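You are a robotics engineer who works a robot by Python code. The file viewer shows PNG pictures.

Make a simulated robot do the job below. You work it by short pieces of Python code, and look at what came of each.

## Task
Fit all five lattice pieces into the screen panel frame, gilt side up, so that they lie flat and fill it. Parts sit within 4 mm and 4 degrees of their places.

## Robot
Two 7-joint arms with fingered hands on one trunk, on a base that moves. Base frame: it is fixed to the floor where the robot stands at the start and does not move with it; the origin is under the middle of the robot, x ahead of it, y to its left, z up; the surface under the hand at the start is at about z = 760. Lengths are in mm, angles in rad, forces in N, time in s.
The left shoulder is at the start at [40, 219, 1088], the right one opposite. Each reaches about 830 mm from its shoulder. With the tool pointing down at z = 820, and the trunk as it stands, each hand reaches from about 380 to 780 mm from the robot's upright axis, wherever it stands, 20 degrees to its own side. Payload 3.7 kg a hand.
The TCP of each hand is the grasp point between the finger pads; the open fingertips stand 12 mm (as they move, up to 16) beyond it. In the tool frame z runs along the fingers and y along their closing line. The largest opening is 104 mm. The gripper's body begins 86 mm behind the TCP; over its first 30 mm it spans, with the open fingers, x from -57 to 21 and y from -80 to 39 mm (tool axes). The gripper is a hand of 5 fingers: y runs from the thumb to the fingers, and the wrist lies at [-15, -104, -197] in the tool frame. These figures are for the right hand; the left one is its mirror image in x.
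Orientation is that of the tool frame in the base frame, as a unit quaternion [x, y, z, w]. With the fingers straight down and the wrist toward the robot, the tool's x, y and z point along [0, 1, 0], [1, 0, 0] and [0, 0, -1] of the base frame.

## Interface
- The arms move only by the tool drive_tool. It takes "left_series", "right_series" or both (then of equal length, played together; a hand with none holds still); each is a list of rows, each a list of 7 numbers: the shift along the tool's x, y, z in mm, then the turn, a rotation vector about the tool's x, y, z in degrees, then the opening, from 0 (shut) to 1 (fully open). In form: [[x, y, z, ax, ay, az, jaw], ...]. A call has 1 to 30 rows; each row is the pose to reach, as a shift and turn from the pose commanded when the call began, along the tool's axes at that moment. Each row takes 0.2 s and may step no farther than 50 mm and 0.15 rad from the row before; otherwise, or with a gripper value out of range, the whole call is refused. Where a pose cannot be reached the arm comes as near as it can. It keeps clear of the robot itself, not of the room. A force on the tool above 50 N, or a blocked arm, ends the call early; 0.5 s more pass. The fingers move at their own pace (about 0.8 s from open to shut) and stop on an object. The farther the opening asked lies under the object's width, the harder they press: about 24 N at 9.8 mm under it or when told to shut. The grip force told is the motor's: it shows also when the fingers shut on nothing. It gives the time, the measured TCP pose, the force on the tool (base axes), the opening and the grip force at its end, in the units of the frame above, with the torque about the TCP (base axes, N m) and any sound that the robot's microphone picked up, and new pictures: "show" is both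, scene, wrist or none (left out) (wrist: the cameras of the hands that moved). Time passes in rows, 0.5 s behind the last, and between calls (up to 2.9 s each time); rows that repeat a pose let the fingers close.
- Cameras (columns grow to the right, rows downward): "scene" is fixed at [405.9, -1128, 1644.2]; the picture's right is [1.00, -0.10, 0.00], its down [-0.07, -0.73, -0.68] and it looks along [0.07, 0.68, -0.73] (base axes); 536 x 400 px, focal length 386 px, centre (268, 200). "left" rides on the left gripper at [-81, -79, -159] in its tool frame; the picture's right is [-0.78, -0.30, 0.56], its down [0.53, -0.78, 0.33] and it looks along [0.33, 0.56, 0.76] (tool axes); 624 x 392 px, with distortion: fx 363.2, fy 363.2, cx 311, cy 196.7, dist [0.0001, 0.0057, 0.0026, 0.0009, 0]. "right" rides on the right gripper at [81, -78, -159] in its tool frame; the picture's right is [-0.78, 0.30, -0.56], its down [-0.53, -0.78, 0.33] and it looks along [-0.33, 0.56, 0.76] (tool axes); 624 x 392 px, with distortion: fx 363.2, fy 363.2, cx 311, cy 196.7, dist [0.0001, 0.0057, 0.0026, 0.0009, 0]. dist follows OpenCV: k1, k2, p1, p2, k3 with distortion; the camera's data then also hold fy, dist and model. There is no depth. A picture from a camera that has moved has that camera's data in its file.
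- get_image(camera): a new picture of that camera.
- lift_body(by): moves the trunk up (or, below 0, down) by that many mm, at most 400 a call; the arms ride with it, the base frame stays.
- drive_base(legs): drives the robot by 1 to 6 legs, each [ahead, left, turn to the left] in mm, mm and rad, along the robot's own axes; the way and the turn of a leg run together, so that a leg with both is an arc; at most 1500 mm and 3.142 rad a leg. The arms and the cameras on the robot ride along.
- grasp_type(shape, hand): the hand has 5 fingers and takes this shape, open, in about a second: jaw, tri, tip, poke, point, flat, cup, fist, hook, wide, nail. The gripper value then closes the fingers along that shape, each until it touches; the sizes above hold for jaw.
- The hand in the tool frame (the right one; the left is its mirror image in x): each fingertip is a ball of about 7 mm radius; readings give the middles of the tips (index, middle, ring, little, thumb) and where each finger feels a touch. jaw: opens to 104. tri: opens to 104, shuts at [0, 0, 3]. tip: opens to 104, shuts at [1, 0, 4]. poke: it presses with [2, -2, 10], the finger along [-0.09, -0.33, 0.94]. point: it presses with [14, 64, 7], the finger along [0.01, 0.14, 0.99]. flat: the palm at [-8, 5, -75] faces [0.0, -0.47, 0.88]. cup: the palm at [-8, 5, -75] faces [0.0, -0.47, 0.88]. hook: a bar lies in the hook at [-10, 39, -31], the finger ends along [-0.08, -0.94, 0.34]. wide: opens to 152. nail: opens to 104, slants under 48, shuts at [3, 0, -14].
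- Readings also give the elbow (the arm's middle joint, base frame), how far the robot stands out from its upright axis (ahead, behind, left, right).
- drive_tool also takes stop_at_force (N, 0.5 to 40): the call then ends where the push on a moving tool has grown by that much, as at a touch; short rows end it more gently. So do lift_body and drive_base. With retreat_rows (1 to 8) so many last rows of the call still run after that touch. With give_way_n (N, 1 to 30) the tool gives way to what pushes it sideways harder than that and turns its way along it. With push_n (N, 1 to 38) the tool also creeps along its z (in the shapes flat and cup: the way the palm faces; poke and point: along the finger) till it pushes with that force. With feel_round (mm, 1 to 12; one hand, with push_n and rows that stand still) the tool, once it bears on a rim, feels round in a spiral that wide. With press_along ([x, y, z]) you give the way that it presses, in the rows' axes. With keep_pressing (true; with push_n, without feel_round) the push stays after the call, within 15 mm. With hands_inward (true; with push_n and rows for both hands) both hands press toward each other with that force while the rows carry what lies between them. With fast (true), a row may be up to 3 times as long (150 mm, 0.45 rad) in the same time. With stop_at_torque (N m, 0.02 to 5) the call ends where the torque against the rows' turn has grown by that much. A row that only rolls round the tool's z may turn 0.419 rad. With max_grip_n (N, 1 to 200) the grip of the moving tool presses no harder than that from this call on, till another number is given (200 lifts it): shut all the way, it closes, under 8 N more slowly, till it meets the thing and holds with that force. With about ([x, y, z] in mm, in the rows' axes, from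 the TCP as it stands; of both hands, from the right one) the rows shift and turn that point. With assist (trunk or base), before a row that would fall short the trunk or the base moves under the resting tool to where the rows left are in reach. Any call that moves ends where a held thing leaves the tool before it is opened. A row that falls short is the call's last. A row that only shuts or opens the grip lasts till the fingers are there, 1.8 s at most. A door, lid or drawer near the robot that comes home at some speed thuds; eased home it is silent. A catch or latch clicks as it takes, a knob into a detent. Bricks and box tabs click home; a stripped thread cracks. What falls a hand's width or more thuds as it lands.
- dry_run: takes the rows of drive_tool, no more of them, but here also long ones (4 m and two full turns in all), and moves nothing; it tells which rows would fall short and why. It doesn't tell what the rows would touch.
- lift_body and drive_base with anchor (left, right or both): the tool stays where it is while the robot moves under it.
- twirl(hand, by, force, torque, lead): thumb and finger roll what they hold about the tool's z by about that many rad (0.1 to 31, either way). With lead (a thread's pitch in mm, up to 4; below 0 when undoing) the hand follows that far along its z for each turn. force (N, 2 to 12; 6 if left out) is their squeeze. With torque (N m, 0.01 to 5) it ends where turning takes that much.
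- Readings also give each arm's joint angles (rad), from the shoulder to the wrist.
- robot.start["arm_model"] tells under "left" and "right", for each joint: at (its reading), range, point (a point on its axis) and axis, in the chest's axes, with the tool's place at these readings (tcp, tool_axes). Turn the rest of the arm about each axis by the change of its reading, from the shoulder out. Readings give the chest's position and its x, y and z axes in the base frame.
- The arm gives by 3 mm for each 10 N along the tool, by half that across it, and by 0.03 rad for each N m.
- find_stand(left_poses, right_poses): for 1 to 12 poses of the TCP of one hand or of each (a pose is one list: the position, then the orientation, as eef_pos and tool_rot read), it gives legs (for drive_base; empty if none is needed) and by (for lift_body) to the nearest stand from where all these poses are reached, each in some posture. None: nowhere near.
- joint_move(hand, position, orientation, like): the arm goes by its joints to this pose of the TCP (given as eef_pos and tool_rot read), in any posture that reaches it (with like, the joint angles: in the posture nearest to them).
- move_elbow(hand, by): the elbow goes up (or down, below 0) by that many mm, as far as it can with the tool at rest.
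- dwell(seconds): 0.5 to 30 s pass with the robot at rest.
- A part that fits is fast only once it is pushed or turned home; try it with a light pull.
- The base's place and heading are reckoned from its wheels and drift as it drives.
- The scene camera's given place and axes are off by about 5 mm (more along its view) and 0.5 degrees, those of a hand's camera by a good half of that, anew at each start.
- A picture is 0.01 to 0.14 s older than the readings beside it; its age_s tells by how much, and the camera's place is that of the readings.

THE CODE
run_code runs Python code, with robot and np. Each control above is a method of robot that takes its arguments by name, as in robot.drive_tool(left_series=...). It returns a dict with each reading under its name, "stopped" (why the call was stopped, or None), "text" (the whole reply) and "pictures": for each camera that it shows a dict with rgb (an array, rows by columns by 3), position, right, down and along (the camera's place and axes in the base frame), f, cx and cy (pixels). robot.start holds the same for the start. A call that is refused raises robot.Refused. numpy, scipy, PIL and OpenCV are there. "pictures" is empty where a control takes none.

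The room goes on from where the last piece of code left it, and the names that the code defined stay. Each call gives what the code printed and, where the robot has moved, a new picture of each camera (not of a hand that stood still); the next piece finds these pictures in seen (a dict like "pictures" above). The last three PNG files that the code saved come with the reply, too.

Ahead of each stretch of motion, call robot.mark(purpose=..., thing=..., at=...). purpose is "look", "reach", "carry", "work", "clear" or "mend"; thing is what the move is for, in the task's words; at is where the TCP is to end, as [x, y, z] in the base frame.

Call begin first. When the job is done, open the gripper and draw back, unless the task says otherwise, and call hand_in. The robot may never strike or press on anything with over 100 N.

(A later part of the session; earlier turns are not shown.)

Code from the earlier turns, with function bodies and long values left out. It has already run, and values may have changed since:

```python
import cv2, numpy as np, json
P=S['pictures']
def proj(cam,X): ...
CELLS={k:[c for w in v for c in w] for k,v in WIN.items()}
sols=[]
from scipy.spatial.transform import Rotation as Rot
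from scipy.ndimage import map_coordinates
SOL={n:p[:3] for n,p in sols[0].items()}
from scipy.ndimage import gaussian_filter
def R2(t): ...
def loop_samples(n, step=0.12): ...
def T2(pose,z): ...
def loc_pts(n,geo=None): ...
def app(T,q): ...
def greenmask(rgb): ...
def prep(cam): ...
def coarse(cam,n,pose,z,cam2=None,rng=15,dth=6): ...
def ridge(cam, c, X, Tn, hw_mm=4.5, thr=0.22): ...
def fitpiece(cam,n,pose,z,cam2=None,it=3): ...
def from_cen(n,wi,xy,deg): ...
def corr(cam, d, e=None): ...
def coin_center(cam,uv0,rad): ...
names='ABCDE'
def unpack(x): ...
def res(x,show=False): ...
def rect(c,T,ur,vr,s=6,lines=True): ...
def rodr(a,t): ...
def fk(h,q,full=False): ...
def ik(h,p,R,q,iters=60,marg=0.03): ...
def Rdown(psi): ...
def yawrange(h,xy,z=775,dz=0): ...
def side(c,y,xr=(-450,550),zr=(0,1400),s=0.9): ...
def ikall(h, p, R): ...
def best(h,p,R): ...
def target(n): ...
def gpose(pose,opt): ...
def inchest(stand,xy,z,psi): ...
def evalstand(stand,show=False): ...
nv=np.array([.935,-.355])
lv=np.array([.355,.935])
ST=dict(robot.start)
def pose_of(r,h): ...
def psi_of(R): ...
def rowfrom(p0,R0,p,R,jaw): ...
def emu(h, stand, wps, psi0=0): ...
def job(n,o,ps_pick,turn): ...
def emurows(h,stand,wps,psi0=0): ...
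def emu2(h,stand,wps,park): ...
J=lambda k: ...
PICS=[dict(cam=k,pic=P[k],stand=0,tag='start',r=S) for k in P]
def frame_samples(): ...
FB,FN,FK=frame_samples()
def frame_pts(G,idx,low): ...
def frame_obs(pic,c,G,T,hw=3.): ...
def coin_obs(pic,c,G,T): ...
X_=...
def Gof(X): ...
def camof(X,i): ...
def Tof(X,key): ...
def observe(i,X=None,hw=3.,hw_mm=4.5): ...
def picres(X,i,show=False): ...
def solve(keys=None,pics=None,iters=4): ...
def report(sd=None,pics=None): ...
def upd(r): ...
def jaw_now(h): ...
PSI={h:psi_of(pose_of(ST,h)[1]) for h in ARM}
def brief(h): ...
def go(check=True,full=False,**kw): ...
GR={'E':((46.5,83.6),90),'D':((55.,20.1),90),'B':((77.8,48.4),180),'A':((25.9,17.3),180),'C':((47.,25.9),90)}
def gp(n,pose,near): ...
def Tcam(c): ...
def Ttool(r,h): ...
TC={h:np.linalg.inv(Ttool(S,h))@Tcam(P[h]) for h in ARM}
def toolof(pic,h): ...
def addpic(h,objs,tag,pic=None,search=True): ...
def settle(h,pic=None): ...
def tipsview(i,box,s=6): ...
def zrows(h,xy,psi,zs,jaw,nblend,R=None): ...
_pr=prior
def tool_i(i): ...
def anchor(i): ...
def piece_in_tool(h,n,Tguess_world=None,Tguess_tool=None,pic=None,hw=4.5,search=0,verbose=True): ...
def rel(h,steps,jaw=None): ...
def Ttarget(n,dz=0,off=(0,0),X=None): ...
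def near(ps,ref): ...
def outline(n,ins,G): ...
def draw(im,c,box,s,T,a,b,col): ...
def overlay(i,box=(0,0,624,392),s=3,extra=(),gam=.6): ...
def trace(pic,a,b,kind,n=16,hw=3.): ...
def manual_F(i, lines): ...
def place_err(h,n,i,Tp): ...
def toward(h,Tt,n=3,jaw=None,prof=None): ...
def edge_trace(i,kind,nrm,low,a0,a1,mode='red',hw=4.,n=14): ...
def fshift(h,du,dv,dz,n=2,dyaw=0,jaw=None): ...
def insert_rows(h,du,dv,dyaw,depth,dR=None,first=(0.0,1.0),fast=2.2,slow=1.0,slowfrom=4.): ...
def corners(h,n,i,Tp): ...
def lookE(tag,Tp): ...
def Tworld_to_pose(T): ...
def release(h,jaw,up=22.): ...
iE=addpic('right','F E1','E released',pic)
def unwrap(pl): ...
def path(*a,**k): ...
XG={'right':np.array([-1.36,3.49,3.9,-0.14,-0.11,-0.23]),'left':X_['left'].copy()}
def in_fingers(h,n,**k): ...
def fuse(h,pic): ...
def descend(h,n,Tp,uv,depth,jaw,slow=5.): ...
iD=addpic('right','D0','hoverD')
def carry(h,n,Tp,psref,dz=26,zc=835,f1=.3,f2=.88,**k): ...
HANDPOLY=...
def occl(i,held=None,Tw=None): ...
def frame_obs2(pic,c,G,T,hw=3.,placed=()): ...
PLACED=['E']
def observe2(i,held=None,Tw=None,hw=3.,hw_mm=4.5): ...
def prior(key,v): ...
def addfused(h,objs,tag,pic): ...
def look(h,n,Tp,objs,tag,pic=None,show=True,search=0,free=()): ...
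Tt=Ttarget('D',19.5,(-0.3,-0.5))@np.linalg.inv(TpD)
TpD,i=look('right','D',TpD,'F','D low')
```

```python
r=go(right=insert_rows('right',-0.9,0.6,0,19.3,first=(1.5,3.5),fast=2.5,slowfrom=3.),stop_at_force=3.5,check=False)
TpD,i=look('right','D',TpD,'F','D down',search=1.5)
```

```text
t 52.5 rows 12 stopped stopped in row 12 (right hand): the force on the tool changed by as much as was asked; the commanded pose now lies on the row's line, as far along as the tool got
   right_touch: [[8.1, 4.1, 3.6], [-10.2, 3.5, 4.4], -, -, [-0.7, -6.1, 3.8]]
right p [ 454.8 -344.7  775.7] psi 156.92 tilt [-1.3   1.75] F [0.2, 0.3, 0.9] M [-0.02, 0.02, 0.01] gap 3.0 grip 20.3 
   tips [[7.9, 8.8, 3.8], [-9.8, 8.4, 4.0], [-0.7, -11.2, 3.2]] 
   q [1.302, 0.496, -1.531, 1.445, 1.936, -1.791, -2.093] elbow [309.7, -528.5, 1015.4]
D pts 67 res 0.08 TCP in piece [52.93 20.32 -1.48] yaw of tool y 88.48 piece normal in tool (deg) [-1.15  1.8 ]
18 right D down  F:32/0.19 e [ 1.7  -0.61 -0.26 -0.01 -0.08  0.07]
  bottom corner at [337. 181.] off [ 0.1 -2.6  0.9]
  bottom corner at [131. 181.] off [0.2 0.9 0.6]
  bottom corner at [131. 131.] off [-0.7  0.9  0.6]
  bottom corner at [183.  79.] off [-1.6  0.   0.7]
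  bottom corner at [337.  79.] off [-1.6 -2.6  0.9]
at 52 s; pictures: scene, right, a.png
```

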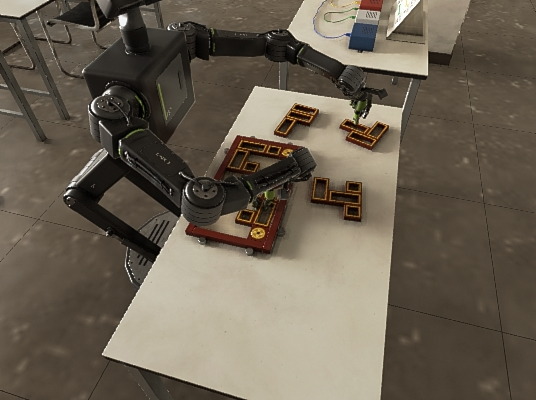

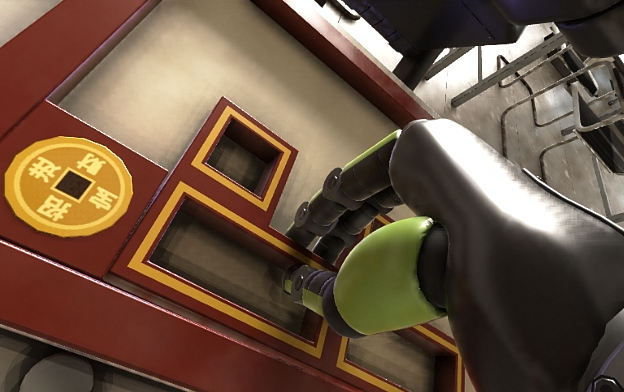

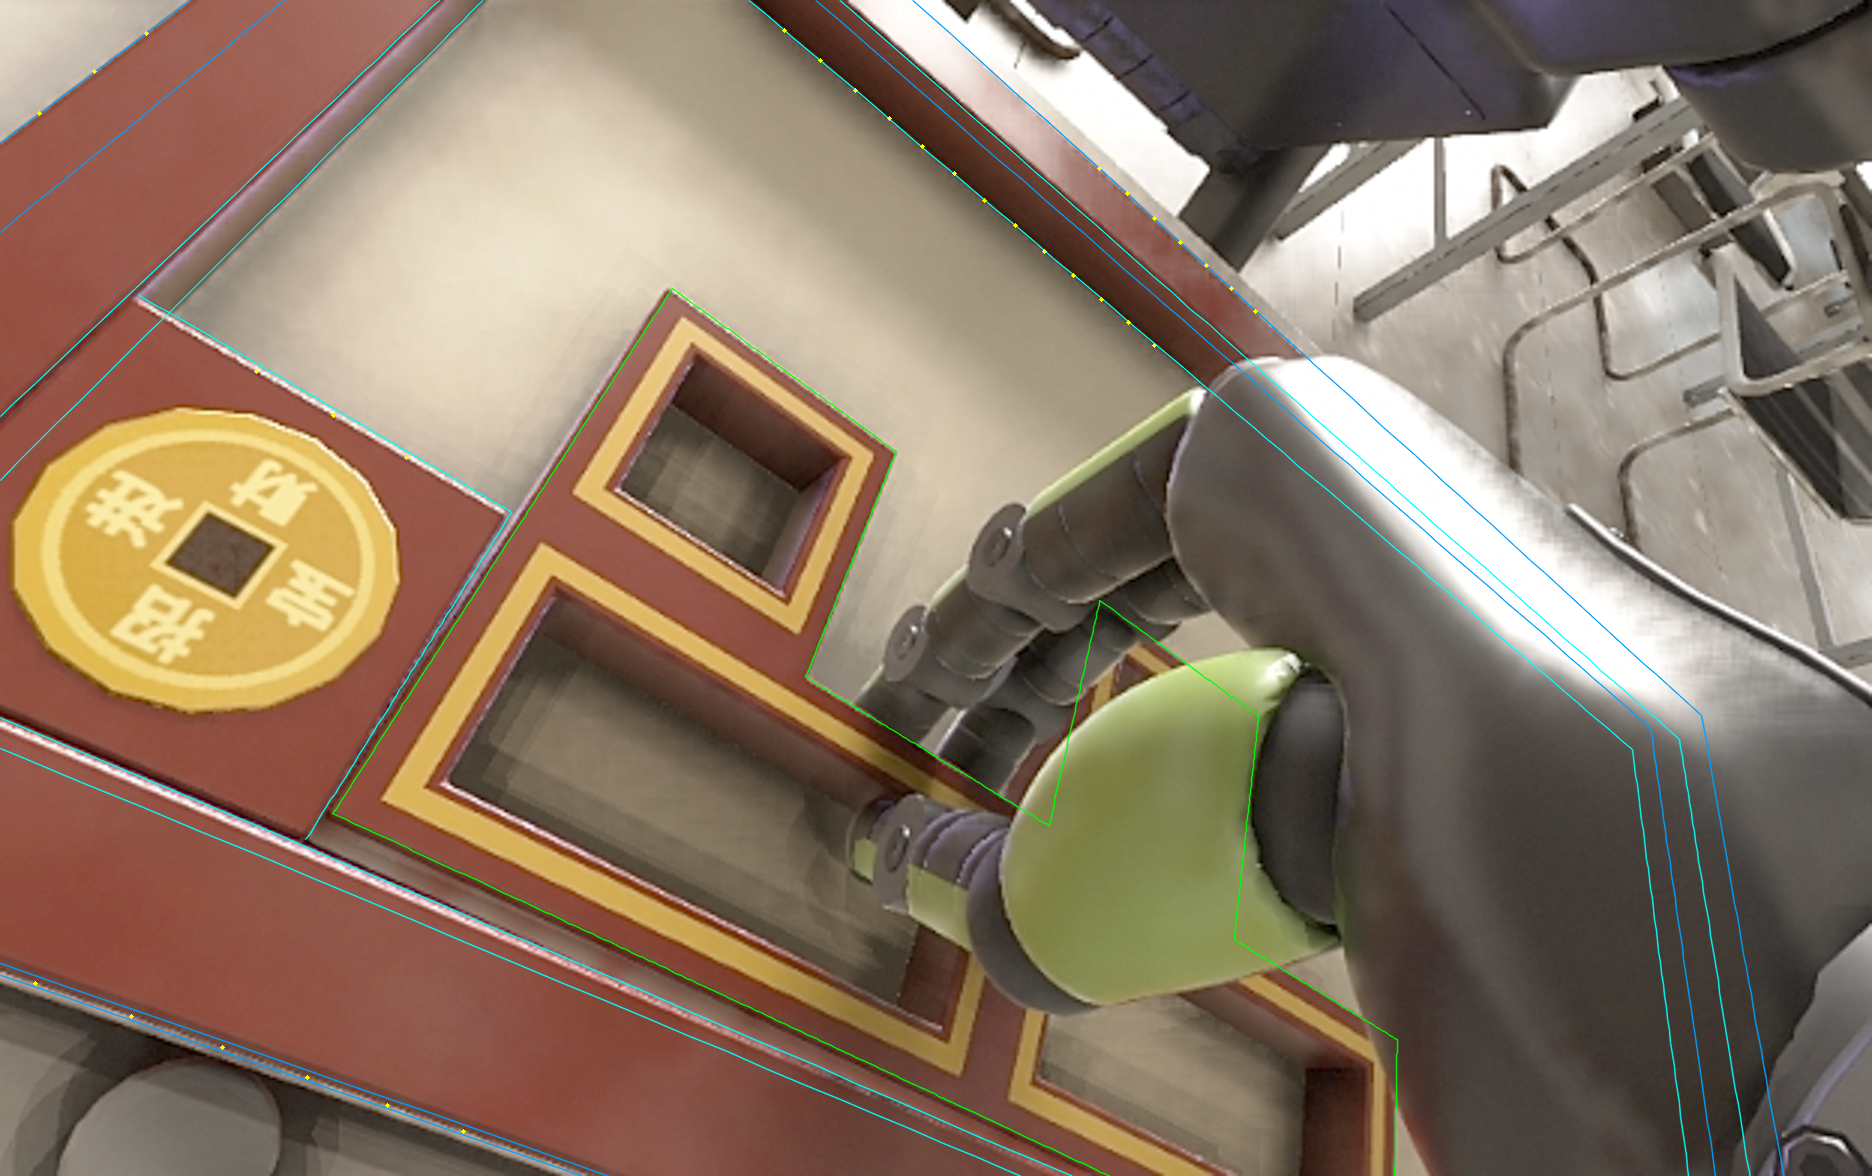

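```python
r=go(right=fshift('right',0.5,1.9,0.2,n=3,dyaw=1.1),check=False)
TpD,i=look('right','D',TpD,'F','D square',search=1.5,show=False)
```

```text
t 53.1 rows 3 stopped None
   right_touch: [[8.4, 3.3, 4.3], [-9.8, 3.7, 3.4], -, -, [0.8, -5.7, 2.9]]
right p [ 456.9 -344.5  776.6] psi 157.84 tilt [-1.5   1.61] F [-0.9, 1.7, -0.1] M [-0.03, 0.01, 0.0] gap 3.0 grip 20.6 
   tips [[7.9, 8.8, 3.8], [-9.8, 8.4, 4.0], [-0.7, -11.2, 3.2]] 
   q [1.304, 0.487, -1.534, 1.431, 1.932, -1.805, -2.112] elbow [312.7, -526.0, 1012.6]
D pts 66 res 0.07 TCP in piece [52.79 20.31 -1.46] yaw of tool y 88.65 piece normal in tool (deg) [-1.09  1.99]
19 right D square  F:34/0.26 e [ 1.97 -0.4   0.75 -0.1  -0.08  0.03]
  bottom corner at [337. 181.] off [-0.6  0.8  1.6]
  bottom corner at [131. 181.] off [-0.6  1.5  0.9]
  bottom corner at [131. 131.] off [-0.8  1.5  0.9]
  bottom corner at [183.  79.] off [-1.   1.4  1. ]
  bottom corner at [337.  79.] off [-1.   0.8  1.5]
at 53 s; pictures: scene
```

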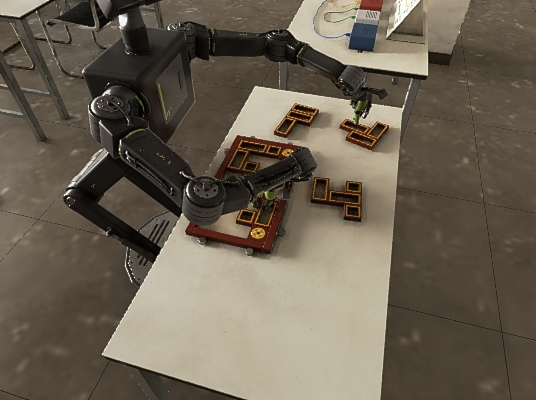

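```python
r=go(right=fshift('right',1.4,-0.2,-0.5,n=2,dyaw=0.15),check=False)
TpD,i=look('right','D',TpD,'F','D set',search=1.5,show=False)
X_['D1']=Tworld_to_pose(tool_i(i)@TpD)
p0=np.array(ST['right_eef_pos'])
robot.mark(purpose='clear',thing='lattice piece D (F shape)',at=[float(p0[0]),float(p0[1]),815.])
r=go(right=release('right',.18,up=24),check=False)
def lookfree(h,objs,tag,free,pic=None,show=True):
    pic=pic or robot.get_image(camera=h)['pictures'][h]; i=addfused(h,objs,tag,pic)
    for hw in(5.,2.):
        observe2(i,hw=hw,hw_mm=4.5+(hw>3)*1.5); solve(keys=[f'e{i}',*free],pics=[j for j,o in enumerate(PICS) if j==i or set(free)&set(o.get('obs',{}))])
    picres(X_,i,True); anchor(i)
    if show: overlay(i,extra=[(k[0],Tof(X_,k),(0,255,0)) for k in objs.split() if k!='F']).save('a.png')
    return i
def placed_report():
    p=Gof(X_)['p']; Fi=np.linalg.inv(Tof(X_,'F'))
    for n in names:
        if n+'1' in X_:
            cs=np.array([[c[0]*p,c[1]*p,0] for c in CELLS[n]]); a=app(Fi@Tof(X_,n+'1'),cs); b=app(Fi@Ttarget(n),cs)
            print(n,{tuple(np.round(y[:2]/p).astype(int).tolist()):(x-y)[:2].round(1).tolist() for x,y in zip(a,b)},'yaw %.2f'%np.degrees((X_[n+'1'][2]-X_['F'][2]-SOL[n][0]*np.pi/2+np.pi)%(2*np.pi)-np.pi))
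PLACED=['E','D']
i=lookfree('right','F D1','D released',['D1']); placed_report(); print(Gof(X_))
```

```text
t 53.6 rows 2 stopped None
   right_touch: [[7.9, 4.1, 4.1], [-10.1, 4.0, 4.0], -, -, [0.0, -6.2, 2.2]]
right p [ 456.  -346.2  776.6] psi 158.16 tilt [-1.41  1.68] F [0.2, -0.5, 0.7] M [0.03, 0.02, -0.03] gap 2.9 grip 19.5 
   tips [[7.9, 8.8, 3.8], [-9.8, 8.4, 4.0], [-0.6, -10.6, 3.1]] 
   q [1.306, 0.487, -1.534, 1.431, 1.93, -1.808, -2.117] elbow [312.7, -526.0, 1012.6]
D pts 66 res 0.07 TCP in piece [52.75 20.33 -1.41] yaw of tool y 88.54 piece normal in tool (deg) [-1.06  1.99]
20 right D set  F:26/0.12 e [ 0.29 -1.05 -0.95 -0.05 -0.11  0.06]
  bottom corner at [337. 181.] off [0.3 0.2 0.3]
  bottom corner at [131. 181.] off [ 0.3 -1.   0. ]
  bottom corner at [131. 131.] off [ 0.5 -1.  -0. ]
  bottom corner at [183.  79.] off [ 0.8 -0.7  0.1]
  bottom corner at [337.  79.] off [0.8 0.2 0.3]
t 55.5 rows 4 stopped None
right p [ 455.1 -347.3  802. ] psi 158.57 tilt [-1.42  1.67] F [0.1, -0.6, 0.1] M [0.0, -0.03, 0.01] gap 18.6 grip 0.0 
   tips [[8.0, 16.4, 3.9], [-8.3, 16.0, 4.3], [-0.4, -17.9, 2.7]] 
   q [1.356, 0.503, -1.532, 1.464, 1.979, -1.831, -2.087] elbow [314.0, -534.9, 1024.6]
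21 right D released  coin1:0.21 F:39/0.36 D1:57/0.08 e [ 0.89 -0.65 -0.95  0.   -0.05  0.04]
D {(6, 2): [0.5, 0.9], (4, 2): [0.5, 0.5], (6, 3): [0.3, 0.9], (5, 3): [0.3, 0.7], (4, 3): [0.3, 0.5], (3, 3): [0.3, 0.4]} yaw 0.20
E {(2, 0): [0.3, -0.6], (1, 0): [0.3, -0.1], (0, 0): [0.3, 0.3], (0, 1): [0.8, 0.3], (0, 2): [1.2, 0.3], (2, 1): [0.8, -0.6]} yaw -0.47
{'p': np.float64(52.07405726406142), 'g': np.float64(6.726978958010793), 'zt': np.float64(775.1876595344753), 'zf': np.float64(778.4678411015584), 'oi': np.float64(0.7318664971036161), 'ob': np.float64(-0.7133062314381792), 'oo': np.float64(21.950948747921238), 'dep': np.float64(15.521683726348217), 'hf': np.float64(17.615481973177882), 'zc': np.float64(0.5657072876603243), 'zp': np.float64(4.0)}
at 56 s; pictures: scene, right, a.png
```

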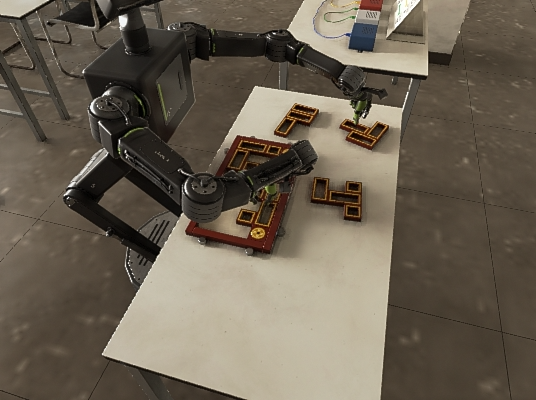

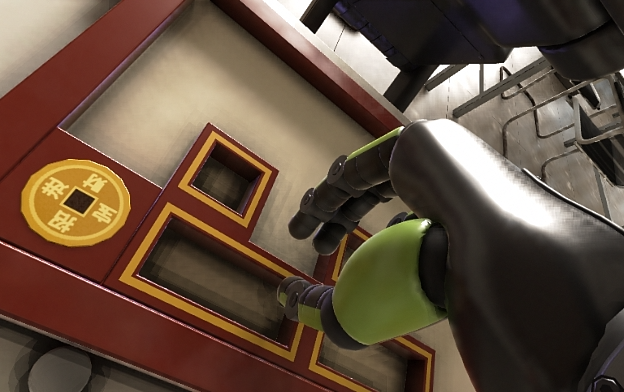

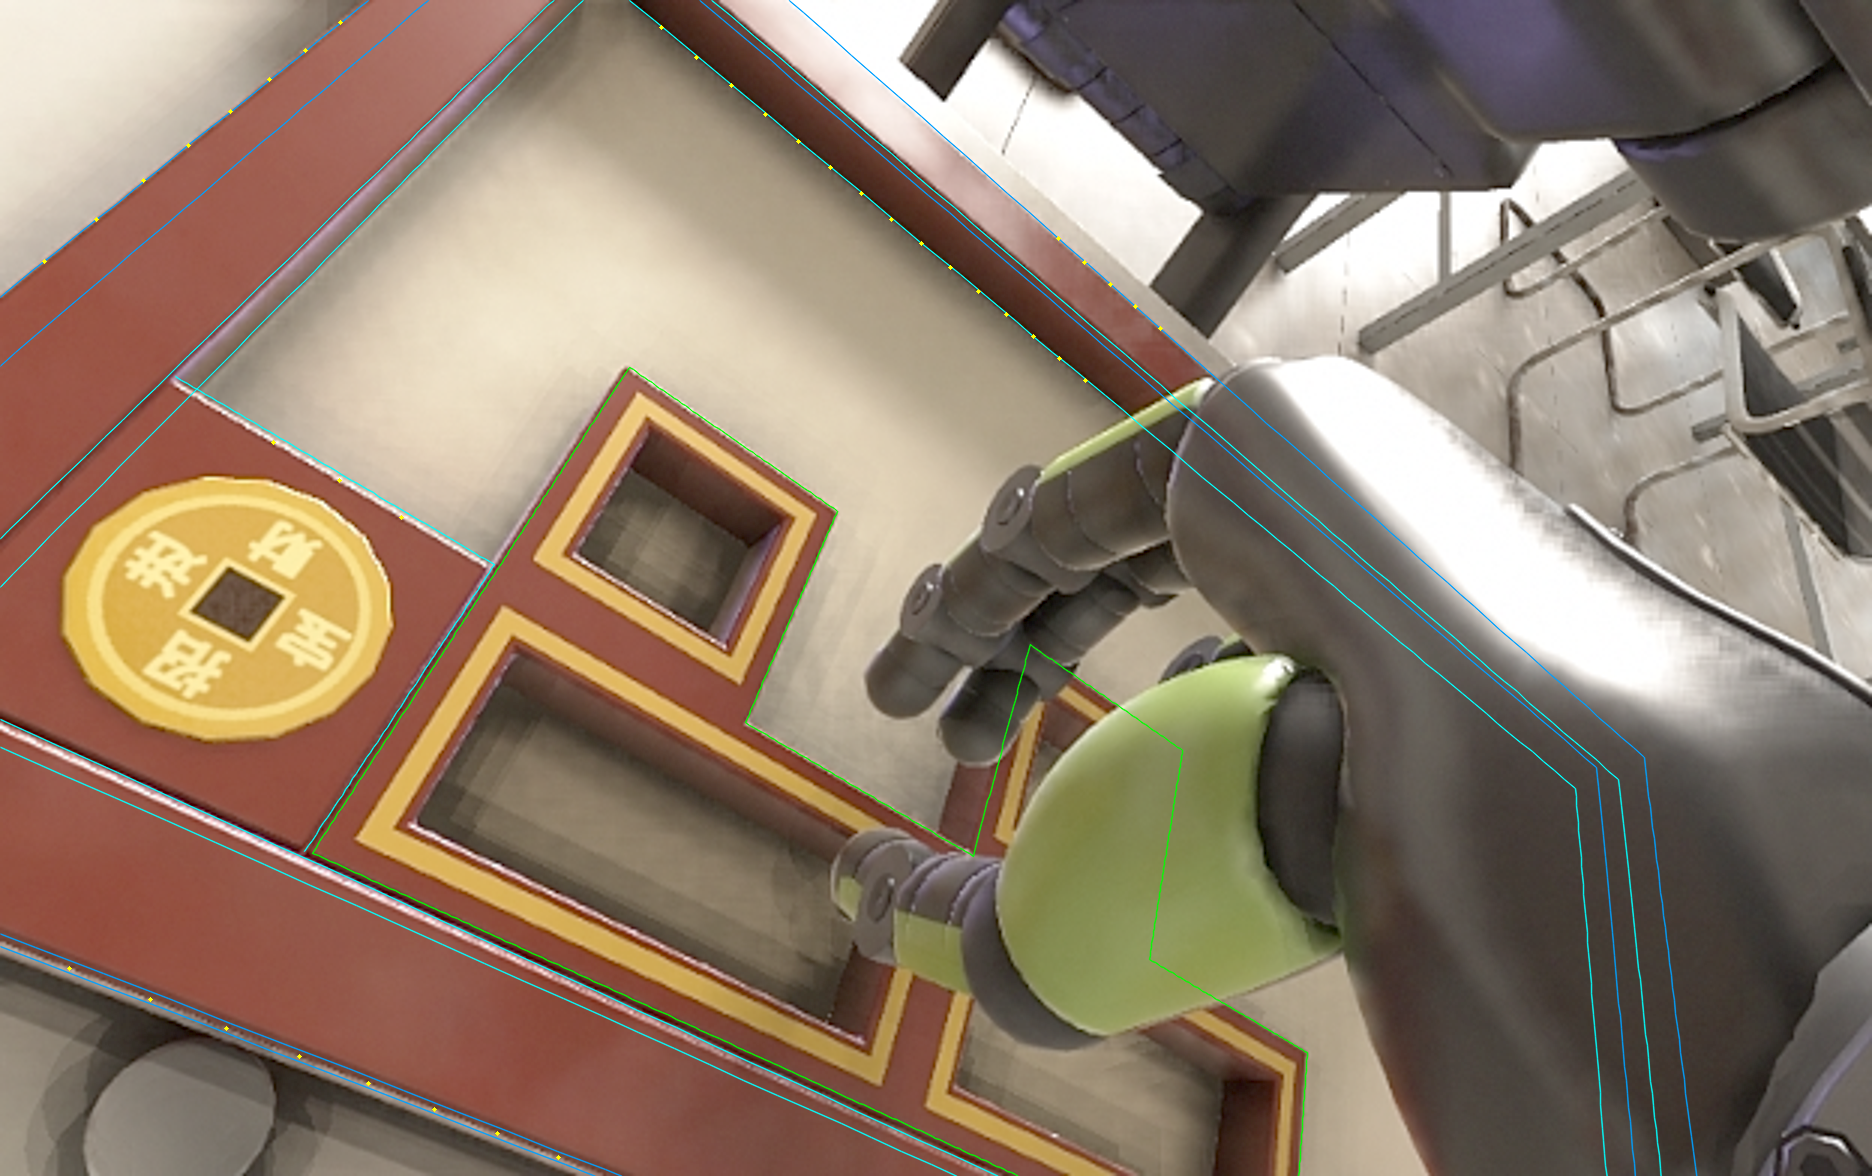

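```python
observe2(iD); observe2(iE); 
for j in(9,10,11,12,13): PICS[j]['keep']=PICS[j]['obs']; PICS[j]['obs']={} if j in(10,11,12) else PICS[j]['obs']
sd=solve(iters=3); report(sd,[8,9,13,iE,iD,16,17,21]); placed_report()
def visible(h,T):
    C=T@TC[h]; c=dict(P[h]); c.update(position=C[:3,3],right=C[:3,0],down=C[:3,1],along=C[:3,2]); m=np.zeros((392,624),np.uint8); cv2.fillPoly(m,[HANDPOLY[h].astype(np.int32)],1); s=''
    for j in range(3,-1,-1):
        for i in range(8):
            u,v=proj(c,app(Tof(X_,'F'),np.array([[i*52.,j*52.,0]]))[0]); s+='o' if 5<u<619 and 5<v<387 and not m[int(v),int(u)] else '.'
        s+=' '
    return s
def Tpose(x,y,z,ps): T=np.eye(4); T[:3,:3]=Rdown(ps); T[:3,3]=[x,y,z]; return T
for n_,l_,z,ps in[(470,-450,930,69),(470,-450,1000,69),(470,-450,1000,50),(500,-420,1000,69),(520,-450,1000,85),(430,-450,1000,30),(450,-430,1040,50)]:
    print(n_,l_,z,ps,visible('right',Tpose(*(n_*nv+l_*lv),z,ps)))
```

```text
8 right hoverE-place  F:24/0.06 e [-0.69  0.31  0.5   0.01  0.06 -0.02]
9 right E low  F:18/0.08 e [ 0.1  -0.32 -0.42 -0.03 -0.01  0.01]
13 right E set  F:15/0.18 e [-0.68  0.38  0.78  0.04  0.05  0.  ]
14 right E released  F:24/0.20 E1:45/0.07 e [-0.21 -0.05 -1.23 -0.01 -0.03  0.02]
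15 right hoverD  D0:59/0.04 e [ 0.59  0.68 -0.36 -0.    0.02  0.11]
16 right hoverD-place  F:39/0.10 e [ 0.84  0.38  0.1  -0.03 -0.   -0.02]
17 right D low  F:41/0.12 e [ 0.38  0.41  0.13 -0.06  0.01  0.11]
21 right D released  coin1:0.22 F:39/0.19 D1:57/0.05 e [-0.24  0.16 -0.91  0.04 -0.05  0.03]
{'p': 52.04, 'g': 6.73, 'zt': 775.27, 'zf': 778.62, 'oi': 0.8, 'ob': -1.24, 'oo': 21.91, 'dep': 15.76, 'hf': 13.34, 'zc': 0.5, 'zp': 4.48}
scene [-0.97  0.61  1.54  0.25 -0.2  -0.31] [2.   1.86 1.78 0.09 0.09 0.12]
right [-1.47  2.93  4.44 -0.19 -0.06 -0.2 ] [0.48 0.34 0.48 0.06 0.06 0.06]
left [-2.71 -1.85 -2.47 -0.04 -0.19  0.05] [0.8  0.76 0.65 0.09 0.08 0.08]
drift [ 0.91 -0.77 -0.07] [0.92 1.06 0.08]
F [ 422.02  -55.45 -110.84] [0.54 0.54 0.  ]
A0 [ 643.04  163.74 -120.15] [0.85 0.82 0.  ]
B0 [ 850.65   80.58 -130.  ] [0.88 0.83 0.  ]
C0 [ 654.76 -262.88 -105.17] [0.43 0.42 0.  ]
D0 [ 622.43 -502.92 -113.19] [0.34 0.34 0.  ]
E0 [ 387.42 -685.67 -102.41] [0.41 0.39 0.  ]
E1 [ 481.76 -189.12   69.22] [0.45 0.59 0.  ]
D1 [ 457.84 -403.48   69.37] [0.31 0.28 0.  ]
D {(6, 2): [0.4, 1.1], (4, 2): [0.5, 0.8], (6, 3): [0.3, 1.1], (5, 3): [0.3, 0.9], (4, 3): [0.3, 0.8], (3, 3): [0.3, 0.6]} yaw 0.21
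E {(2, 0): [-0.3, -0.7], (1, 0): [-0.3, -0.8], (0, 0): [-0.3, -0.8], (0, 1): [-0.4, -0.8], (0, 2): [-0.4, -0.8], (2, 1): [-0.4, -0.7]} yaw 0.06
470 -450 930 69 ooooo... ooooooo. .ooooooo ...ooooo 
470 -450 1000 69 ooooo... oooooooo oooooooo .ooooooo 
470 -450 1000 50 .ooooooo ..oooooo ...ooooo ...ooooo 
500 -420 1000 69 oooooo.. oooooooo oooooooo .ooooooo 
520 -450 1000 85 oo...... oooooooo oooooooo oooooooo 
430 -450 1000 30 ...ooooo ....oooo ....oooo ....oooo 
450 -430 1040 50 oooooooo oooooooo .ooooooo ..oooooo
at 56 s; pictures: none, as the robot has not moved
```

```python
def longrows(h,wps):
    p0,R0=pose_of(ST,h); prev=np.array([*p0,near(psi_of(R0),PSI[h])]); rows=[];own=[]
    for i,w in enumerate(wps):
        cur=np.array(w,float); k=int(max(1,np.ceil(abs(cur[3]-prev[3])/95)))
        for s in np.linspace(0,1,k+1)[1:]:
            c=prev+(cur-prev)*s; rows.append(rowfrom(p0,R0,c[:3],Rdown(c[3]),.3)); own.append(i)
        prev=cur
    return unwrap(dict(rows=rows))['rows'],own
def job2(n,ps_pick,turn):
    xy,ps=gp(n,X_[n+'0'],ps_pick); xy2,ps2=gp(n,Tworld_to_pose(Ttarget(n)),ps+turn)
    return [[*xy,800,ps],[*xy,773,ps],[*xy,830,ps],[*xy2,825,ps2],[*xy2,776,ps2],[*xy2,820,ps2]]
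GR['B']=((79.2,49.),180); GR['A']=((27.2,17.3),180); GR['C']=((46.,27.),90)
for park in([*(460*nv-440*lv),1020,58],[*(460*nv-480*lv),1020,58]):
  for seq in([('B',50,109),('A',60,9),('C',-15,-96)],[('B',50,109),('C',-15,-96),('A',60,9)]):
    rl,own=longrows('left',sum([job2(*s) for s in seq],[])); rr,_=longrows('right',[park]); rr=(rr+[rr[-1]]*30)[:len(rl)]
    print(np.round(park),[s[0] for s in seq],robot.dry_run(left_series=rl,right_series=rr)['text'].split('fingertips')[0][:330],own)
```

```text
[ 274. -575. 1020.   58.] ['B', 'A', 'C'] every row is in reach
left  [0, 1, 2, 3, 3, 4, 5, 6, 6, 7, 8, 9, 10, 11, 12, 13, 14, 15, 15, 16, 17]
[ 274. -575. 1020.   58.] ['B', 'C', 'A'] every row is in reach
left  [0, 1, 2, 3, 3, 4, 5, 6, 6, 7, 8, 9, 9, 10, 11, 12, 12, 13, 14, 15, 16, 17]
[ 260. -612. 1020.   58.] ['B', 'A', 'C'] every row is in reach
left  [0, 1, 2, 3, 3, 4, 5, 6, 6, 7, 8, 9, 10, 11, 12, 13, 14, 15, 15, 16, 17]
[ 260. -612. 1020.   58.] ['B', 'C', 'A'] every row is in reach
left  [0, 1, 2, 3, 3, 4, 5, 6, 6, 7, 8, 9, 9, 10, 11, 12, 12, 13, 14, 15, 16, 17]
at 56 s; pictures: scene
```

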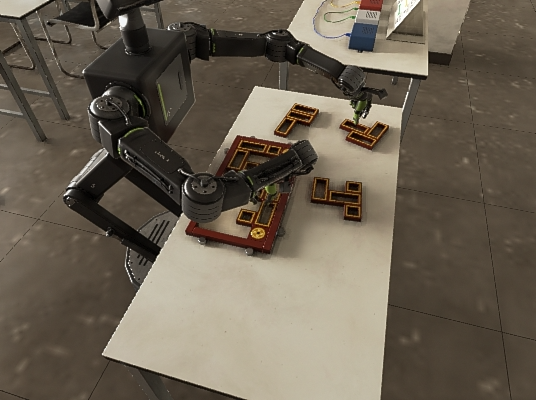

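```python
XG['left']=X_['left'].copy()
park=[*(460*nv-450*lv),1020,58]; xb,pb=gp('B',X_['B0'],50); zt=Gof(X_)['zt']
robot.mark(purpose='reach',thing='lattice piece B (left hand); right hand draws clear',at=[*map(float,xb),zt-2])
anchor(6)
p0=np.array(ST['right_eef_pos']); ps0=PSI['right']
pr=path('right',[[*(p0+(np.array(park[:3])-p0)*.1)[:2],850,ps0-12],park],.18)
pl=path('left',[[*xb,zt+22,pb]],.27,n=len(pr['rows']),jawspan=(0.4,0.45))
r=go(left=pl,right=pr)
pic=robot.get_image(camera='left')['pictures']['left']
Tp,Tw=in_fingers('left','B',Tguess_world=Tof(X_,'B0'),pic=pic,search=4.5)
```

```text
t 59.6 rows 16 stopped None
left p [835.8 -10.6 798.4] psi 49.76 tilt [-0.11  0.04] F [-0.6, -0.2, 0.5] M [0.01, 0.0, -0.02] gap 28.5 grip 0.0 
   tips [[-7.7, 21.0, 3.2], [8.6, 21.2, 4.1], [0.6, -22.3, 2.8]] 
   q [1.367, 0.468, -1.477, 0.981, -2.361, 1.58, -1.393] elbow [549.8, 126.8, 1030.2]
right p [ 269.8 -582.9 1016.3] psi 58.20 tilt [0.2 0.3] F [0.2, 0.4, -0.4] M [0.0, 0.0, 0.01] gap 18.6 grip 0.1 
   tips [[8.0, 16.4, 3.9], [-8.3, 16.0, 4.3], [-0.4, -17.9, 2.7]] 
   q [1.614, 1.686, -1.18, 1.798, 2.283, -1.709, -1.045] elbow [-31.9, -605.7, 1092.8]
B pts 86 res 0.05 TCP in piece [79.62 47.4  23.  ] yaw of tool y 179.88 piece normal in tool (deg) [ 0.1  -0.01]
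at 60 s; pictures: scene, right, left
```

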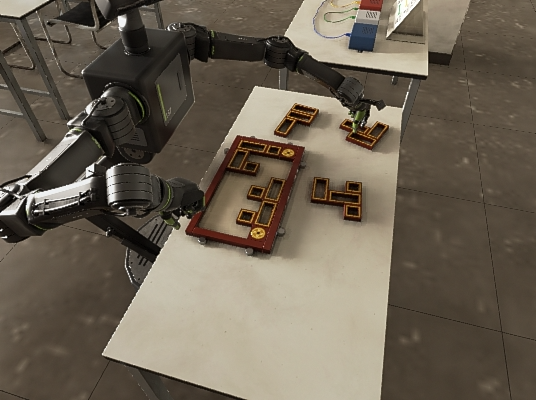

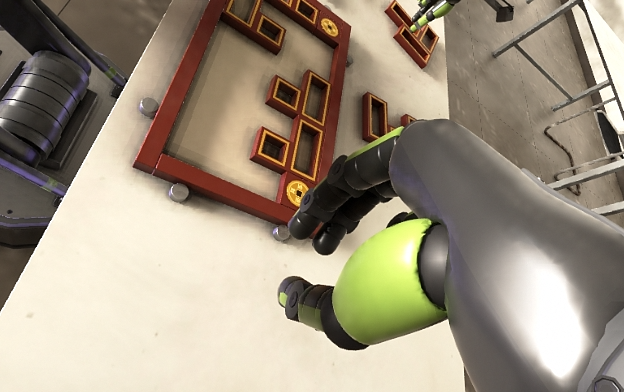

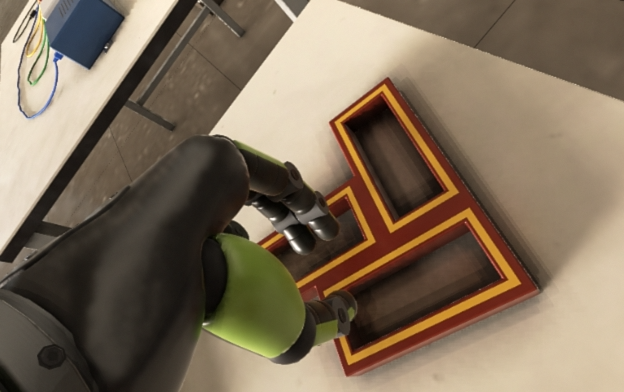

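```python
iW=lookfree('right','F E1 D1','watch0',['E1','D1'],seen['right']); placed_report()
iB=addfused('left','B0','B low',seen['left']); observe2(iB); sd=solve(iters=2); report(sd,[iW,iB]); placed_report()
XG['left']=X_['left'].copy()
tipsview(iB,(240,170,400,370)).save('b.png')
Tp,Tw=in_fingers('left','B',Tguess_world=Tof(X_,'B0'),pic=seen['left'])
```

```text
22 right watch0  coin0:0.21 F:114/0.24 E1:44/0.11 D1:103/0.07 e [ 0.34  0.54 -1.07 -0.06 -0.07 -0.03]
D {(6, 2): [0.5, 1.1], (4, 2): [0.5, 0.7], (6, 3): [0.3, 1.1], (5, 3): [0.3, 0.9], (4, 3): [0.3, 0.7], (3, 3): [0.3, 0.5]} yaw 0.23
E {(2, 0): [-0.3, -0.7], (1, 0): [-0.3, -0.8], (0, 0): [-0.3, -0.9], (0, 1): [-0.4, -0.9], (0, 2): [-0.5, -0.9], (2, 1): [-0.4, -0.7]} yaw 0.12
22 right watch0  coin0:0.21 F:114/0.19 E1:44/0.10 D1:103/0.06 e [ 0.26  0.48 -1.18 -0.03 -0.06 -0.04]
23 left B low  B0:72/0.05 e [-0.35  0.53  1.44  0.03 -0.06 -0.02]
{'p': 52.06, 'g': 6.74, 'zt': 775.25, 'zf': 778.55, 'oi': 0.71, 'ob': -1.29, 'oo': 21.92, 'dep': 15.69, 'hf': 15.5, 'zc': 0.52, 'zp': 4.4}
scene [-1.03  0.66  1.24  0.25 -0.2  -0.31] [1.97 1.85 1.58 0.09 0.09 0.11]
right [-1.38  2.95  4.38 -0.2  -0.07 -0.2 ] [0.45 0.32 0.47 0.05 0.05 0.06]
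left [-2.86 -2.   -2.7  -0.03 -0.2   0.05] [0.71 0.67 0.58 0.08 0.08 0.08]
drift [ 0.95 -0.56 -0.08] [0.88 0.99 0.08]
F [ 422.05  -55.34 -110.85] [0.46 0.44 0.  ]
A0 [ 643.2   163.87 -120.17] [0.72 0.68 0.  ]
B0 [ 850.85   80.61 -130.03] [0.74 0.71 0.  ]
C0 [ 654.77 -262.88 -105.18] [0.39 0.38 0.  ]
D0 [ 622.39 -502.98 -113.2 ] [0.33 0.32 0.  ]
E0 [ 387.29 -685.73 -102.42] [0.37 0.36 0.  ]
E1 [ 481.85 -188.84   69.31] [0.37 0.42 0.  ]
D1 [ 457.81 -403.46   69.4 ] [0.25 0.25 0.  ]
D {(6, 2): [0.5, 1.1], (4, 2): [0.5, 0.7], (6, 3): [0.2, 1.1], (5, 3): [0.2, 0.9], (4, 3): [0.2, 0.7], (3, 3): [0.2, 0.4]} yaw 0.25
E {(2, 0): [-0.4, -0.7], (1, 0): [-0.4, -0.9], (0, 0): [-0.4, -1.0], (0, 1): [-0.5, -1.0], (0, 2): [-0.6, -1.0], (2, 1): [-0.5, -0.7]} yaw 0.16
B pts 86 res 0.05 TCP in piece [79.71 47.41 22.71] yaw of tool y 179.88 piece normal in tool (deg) [ 0.1  -0.02]
at 60 s; pictures: a.png, b.png
```

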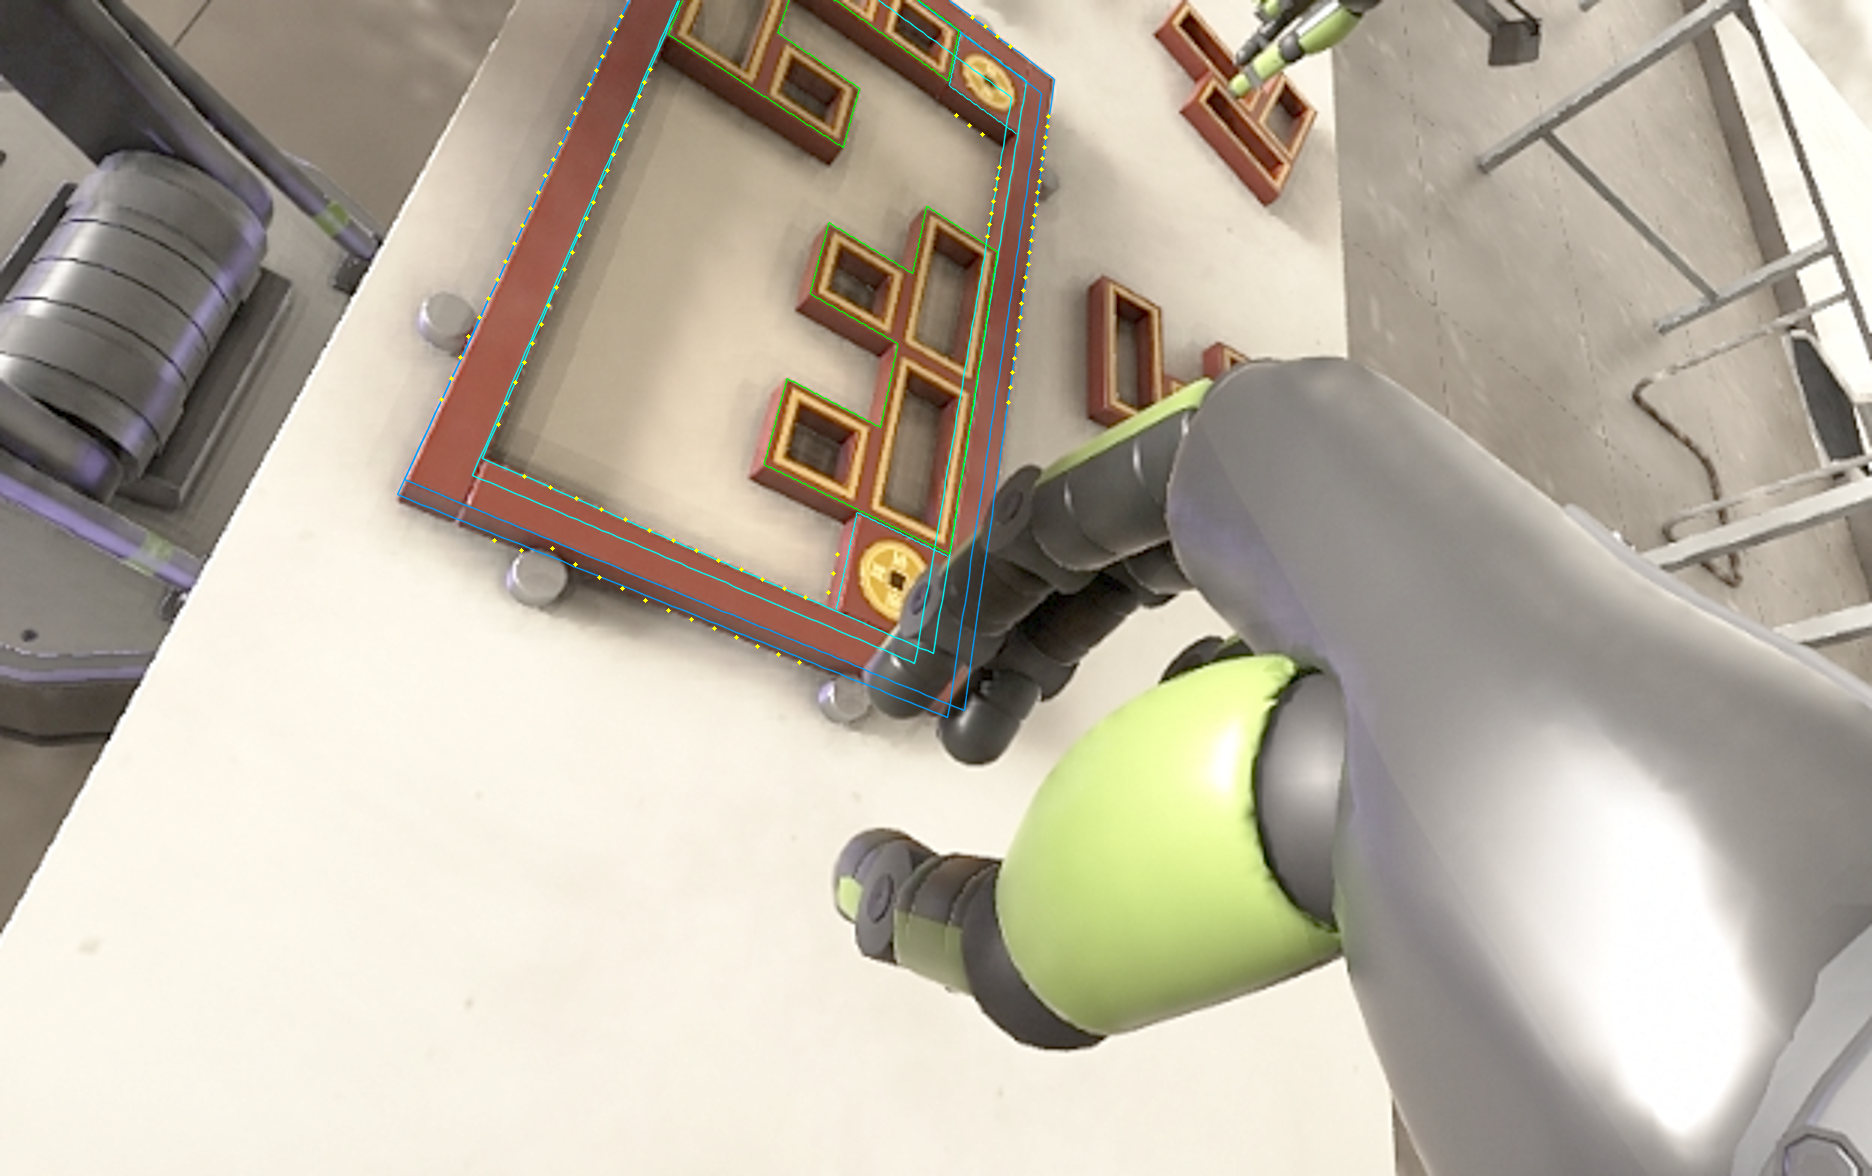

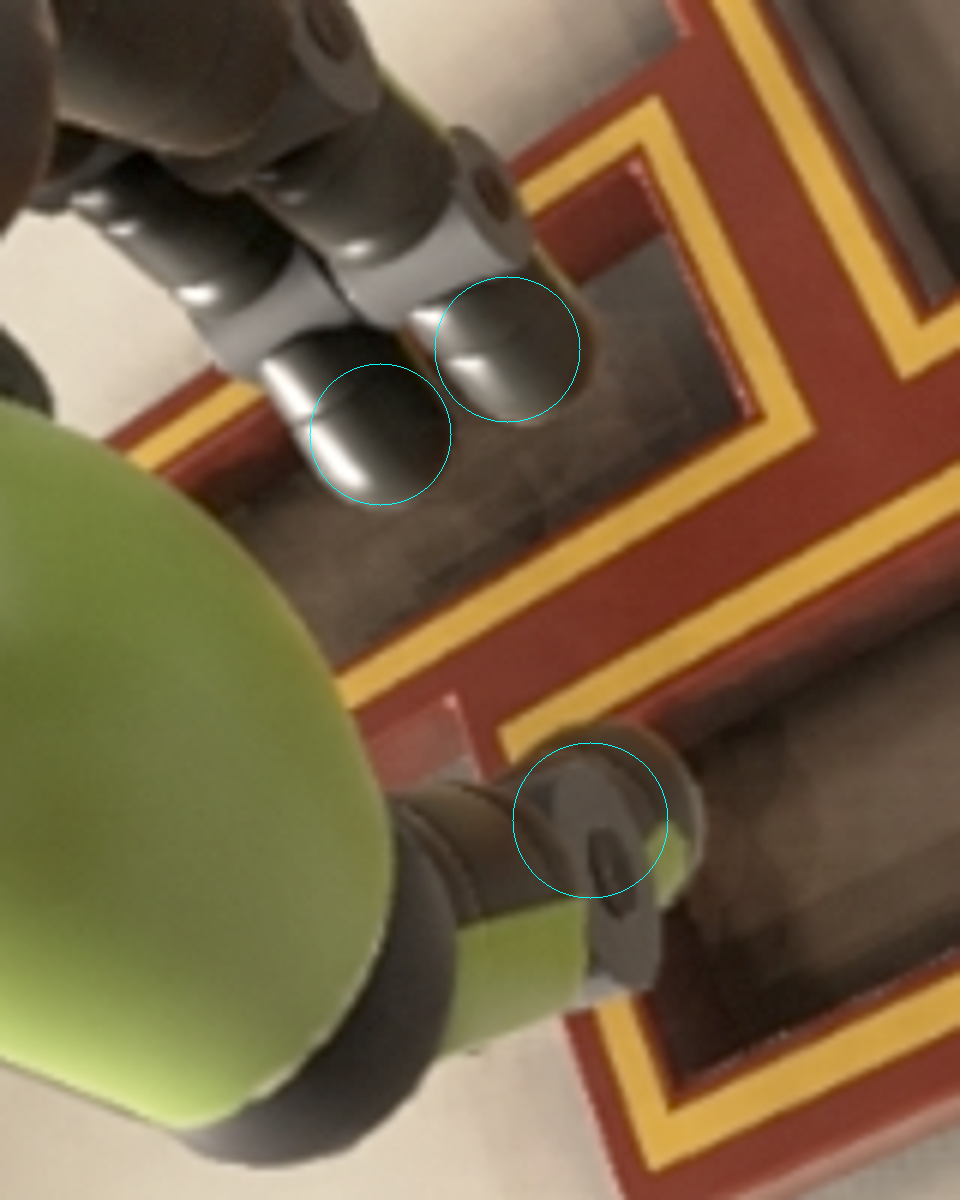

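```python
GR['B']=((79.8,48.8),180)
fuse('left',seen['left'])
r=go(left=descend('left','B',Tp,GR['B'][0],1.9,.27),stop_at_force=3.0)
pic=robot.get_image(camera='left')['pictures']['left']
Tp,Tw=in_fingers('left','B',Tguess_world=Tw,pic=pic,search=3)
```

```text
to [836.9 -12.  774.7] 49.931882126924904 rows 8 2
t 61.9 rows 8 stopped None
   left_touch: [[-13.3, 21.5, 12.7], -, -, -, -]
left p [838.6 -13.6 772.1] psi 49.76 tilt [0.04 0.11] F [0.6, 0.4, 1.6] M [0.0, -0.02, -0.01] gap 28.5 grip 0.0 
   tips [[-7.7, 21.0, 3.2], [8.6, 21.2, 4.1], [0.6, -22.3, 2.8]] 
   q [1.33, 0.438, -1.491, 0.92, -2.374, 1.525, -1.382] elbow [547.2, 114.5, 1019.2]
B pts 83 res 0.07 TCP in piece [80.03 50.58 -2.76] yaw of tool y 179.88 piece normal in tool (deg) [ 0.07 -0.01]
at 62 s; pictures: scene, left
```

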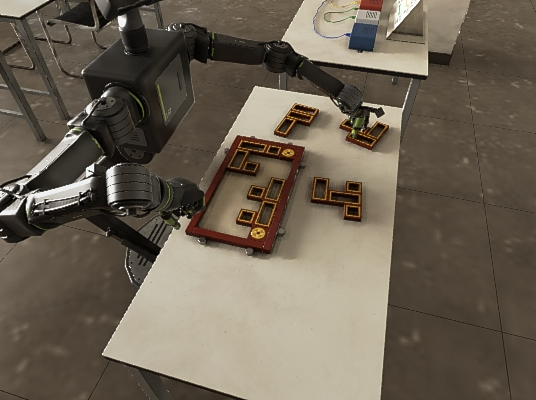

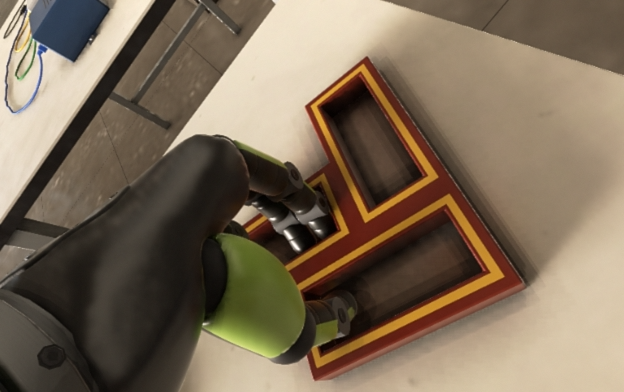

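```python
r=go(left=rel('left',[[0,1.0,-.4],[0,1.4,-.5]],0.),max_grip_n=20,check=False)
if r['left_finger_force']<12: r=go(left=rel('left',[[0,0,0]],0.),check=False)
pic=robot.get_image(camera='left')['pictures']['left']
Tp,Tw=in_fingers('left','B',Tguess_tool=Tp,pic=pic,search=3)
Tt=Ttarget('B')@np.linalg.inv(Tp)
robot.mark(purpose='carry',thing='lattice piece B',at=[*map(float,Tt[:3,3])])
if r['left_finger_force']>12:
    r=go(left=rel('left',[[0,0,-4],[0,0,-14],[0,0,-28],[0,0,-42]]),check=False)
    pic=robot.get_image(camera='left')['pictures']['left']
    TpB,Tw=piece_in_tool('left','B',Tguess_tool=Tp,pic=pic,search=3)
```

```text
t 62.7 rows 2 stopped None
   left_touch: [[-8.7, 9.1, 4.1], [7.6, 9.8, 4.0], -, -, [-0.3, -12.3, 3.0]]
left p [839.6 -11.2 772. ] psi 49.76 tilt [-0.11  0.04] F [0.0, -0.2, -0.3] M [0.0, 0.01, 0.01] gap 19.0 grip 18.1 
   tips [[-9.0, 15.1, 4.2], [9.7, 15.3, 4.0], [0.4, -19.5, 3.5]] 
   q [1.332, 0.44, -1.491, 0.92, -2.372, 1.524, -1.386] elbow [546.9, 116.2, 1018.9]
B pts 84 res 0.07 TCP in piece [76.57 50.34 -2.43] yaw of tool y 179.25 piece normal in tool (deg) [ 0.12 -0.03]
t 64.0 rows 4 stopped None
   left_touch: [[-9.5, 8.6, 3.2], [8.8, 9.3, 2.5], -, -, [-0.1, -11.9, 2.4]]
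left p [841.4 -12.8 816. ] psi 49.76 tilt [-0.11  0.04] F [0.3, -0.6, -0.7] M [0.02, 0.0, 0.03] gap 16.8 grip 19.9 
   tips [[-9.3, 13.5, 3.5], [10.7, 13.5, 3.1], [0.3, -16.1, 2.6]] 
   q [1.4, 0.461, -1.478, 0.965, -2.344, 1.595, -1.415] elbow [551.0, 123.5, 1038.7]
B pts 83 res 0.07 TCP in piece [77.11 50.48 -3.02] yaw of tool y 179.39 piece normal in tool (deg) [-1.49  1.09]
at 64 s; pictures: scene, left
```

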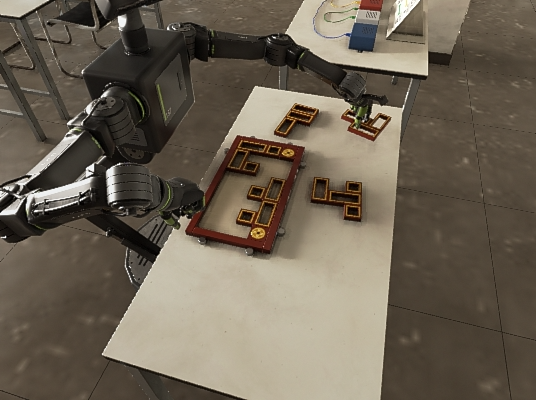

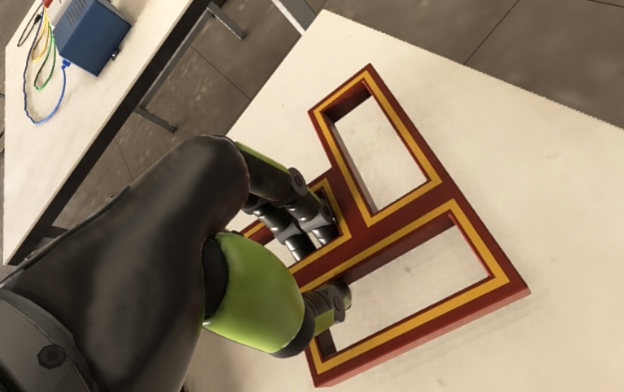

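```python
fuse('left',seen['left'])
r=go(left=carry('left','B',TpB,159,dz=27,zc=832))
if r is not None:
    TpB,i=look('left','B',TpB,'F E1 D1','hoverB-place',search=3)
```

```text
to [ 505.149 -200.09   802.527] 158.54174416433287
t 67.9 rows 17 stopped None
   left_touch: [[-7.9, 9.6, 3.1], [9.8, 9.8, 2.7], -, -, [-0.5, -12.4, 2.2]]
left p [ 502.6 -202.3  801.6] psi 159.08 tilt [-0.34  1.71] F [-0.1, 0.6, -1.0] M [-0.03, -0.02, 0.0] gap 17.1 grip 20.1 
   tips [[-8.0, 13.9, 2.7], [10.7, 13.5, 3.1], [0.3, -16.1, 2.6]] 
   q [1.583, 0.129, -1.906, 1.271, -0.89, 1.611, 1.019] elbow [543.0, 18.2, 1086.2]
B pts 82 res 0.07 TCP in piece [76.97 50.66 -2.9 ] yaw of tool y 178.48 piece normal in tool (deg) [-1.94  1.22]
24 left hoverB-place  F:17/0.29 E1:79/0.06 e [ 0.39 -0.79  0.44  0.01 -0.02  0.13]
  bottom corner at [77. 27.] off [ 6.2 -2.5 24.6]
  bottom corner at [181.  79.] off [ 4.7  0.3 25.7]
  bottom corner at [181. 129.] off [ 3.4  0.3 25.9]
  bottom corner at [129. 181.] off [ 2.  -1.1 25.9]
  bottom corner at [ 27. 181.] off [ 2.  -3.9 25.1]
  bottom corner at [27. 27.] off [ 6.2 -3.8 24.2]
at 68 s; pictures: scene, left, a.png
```

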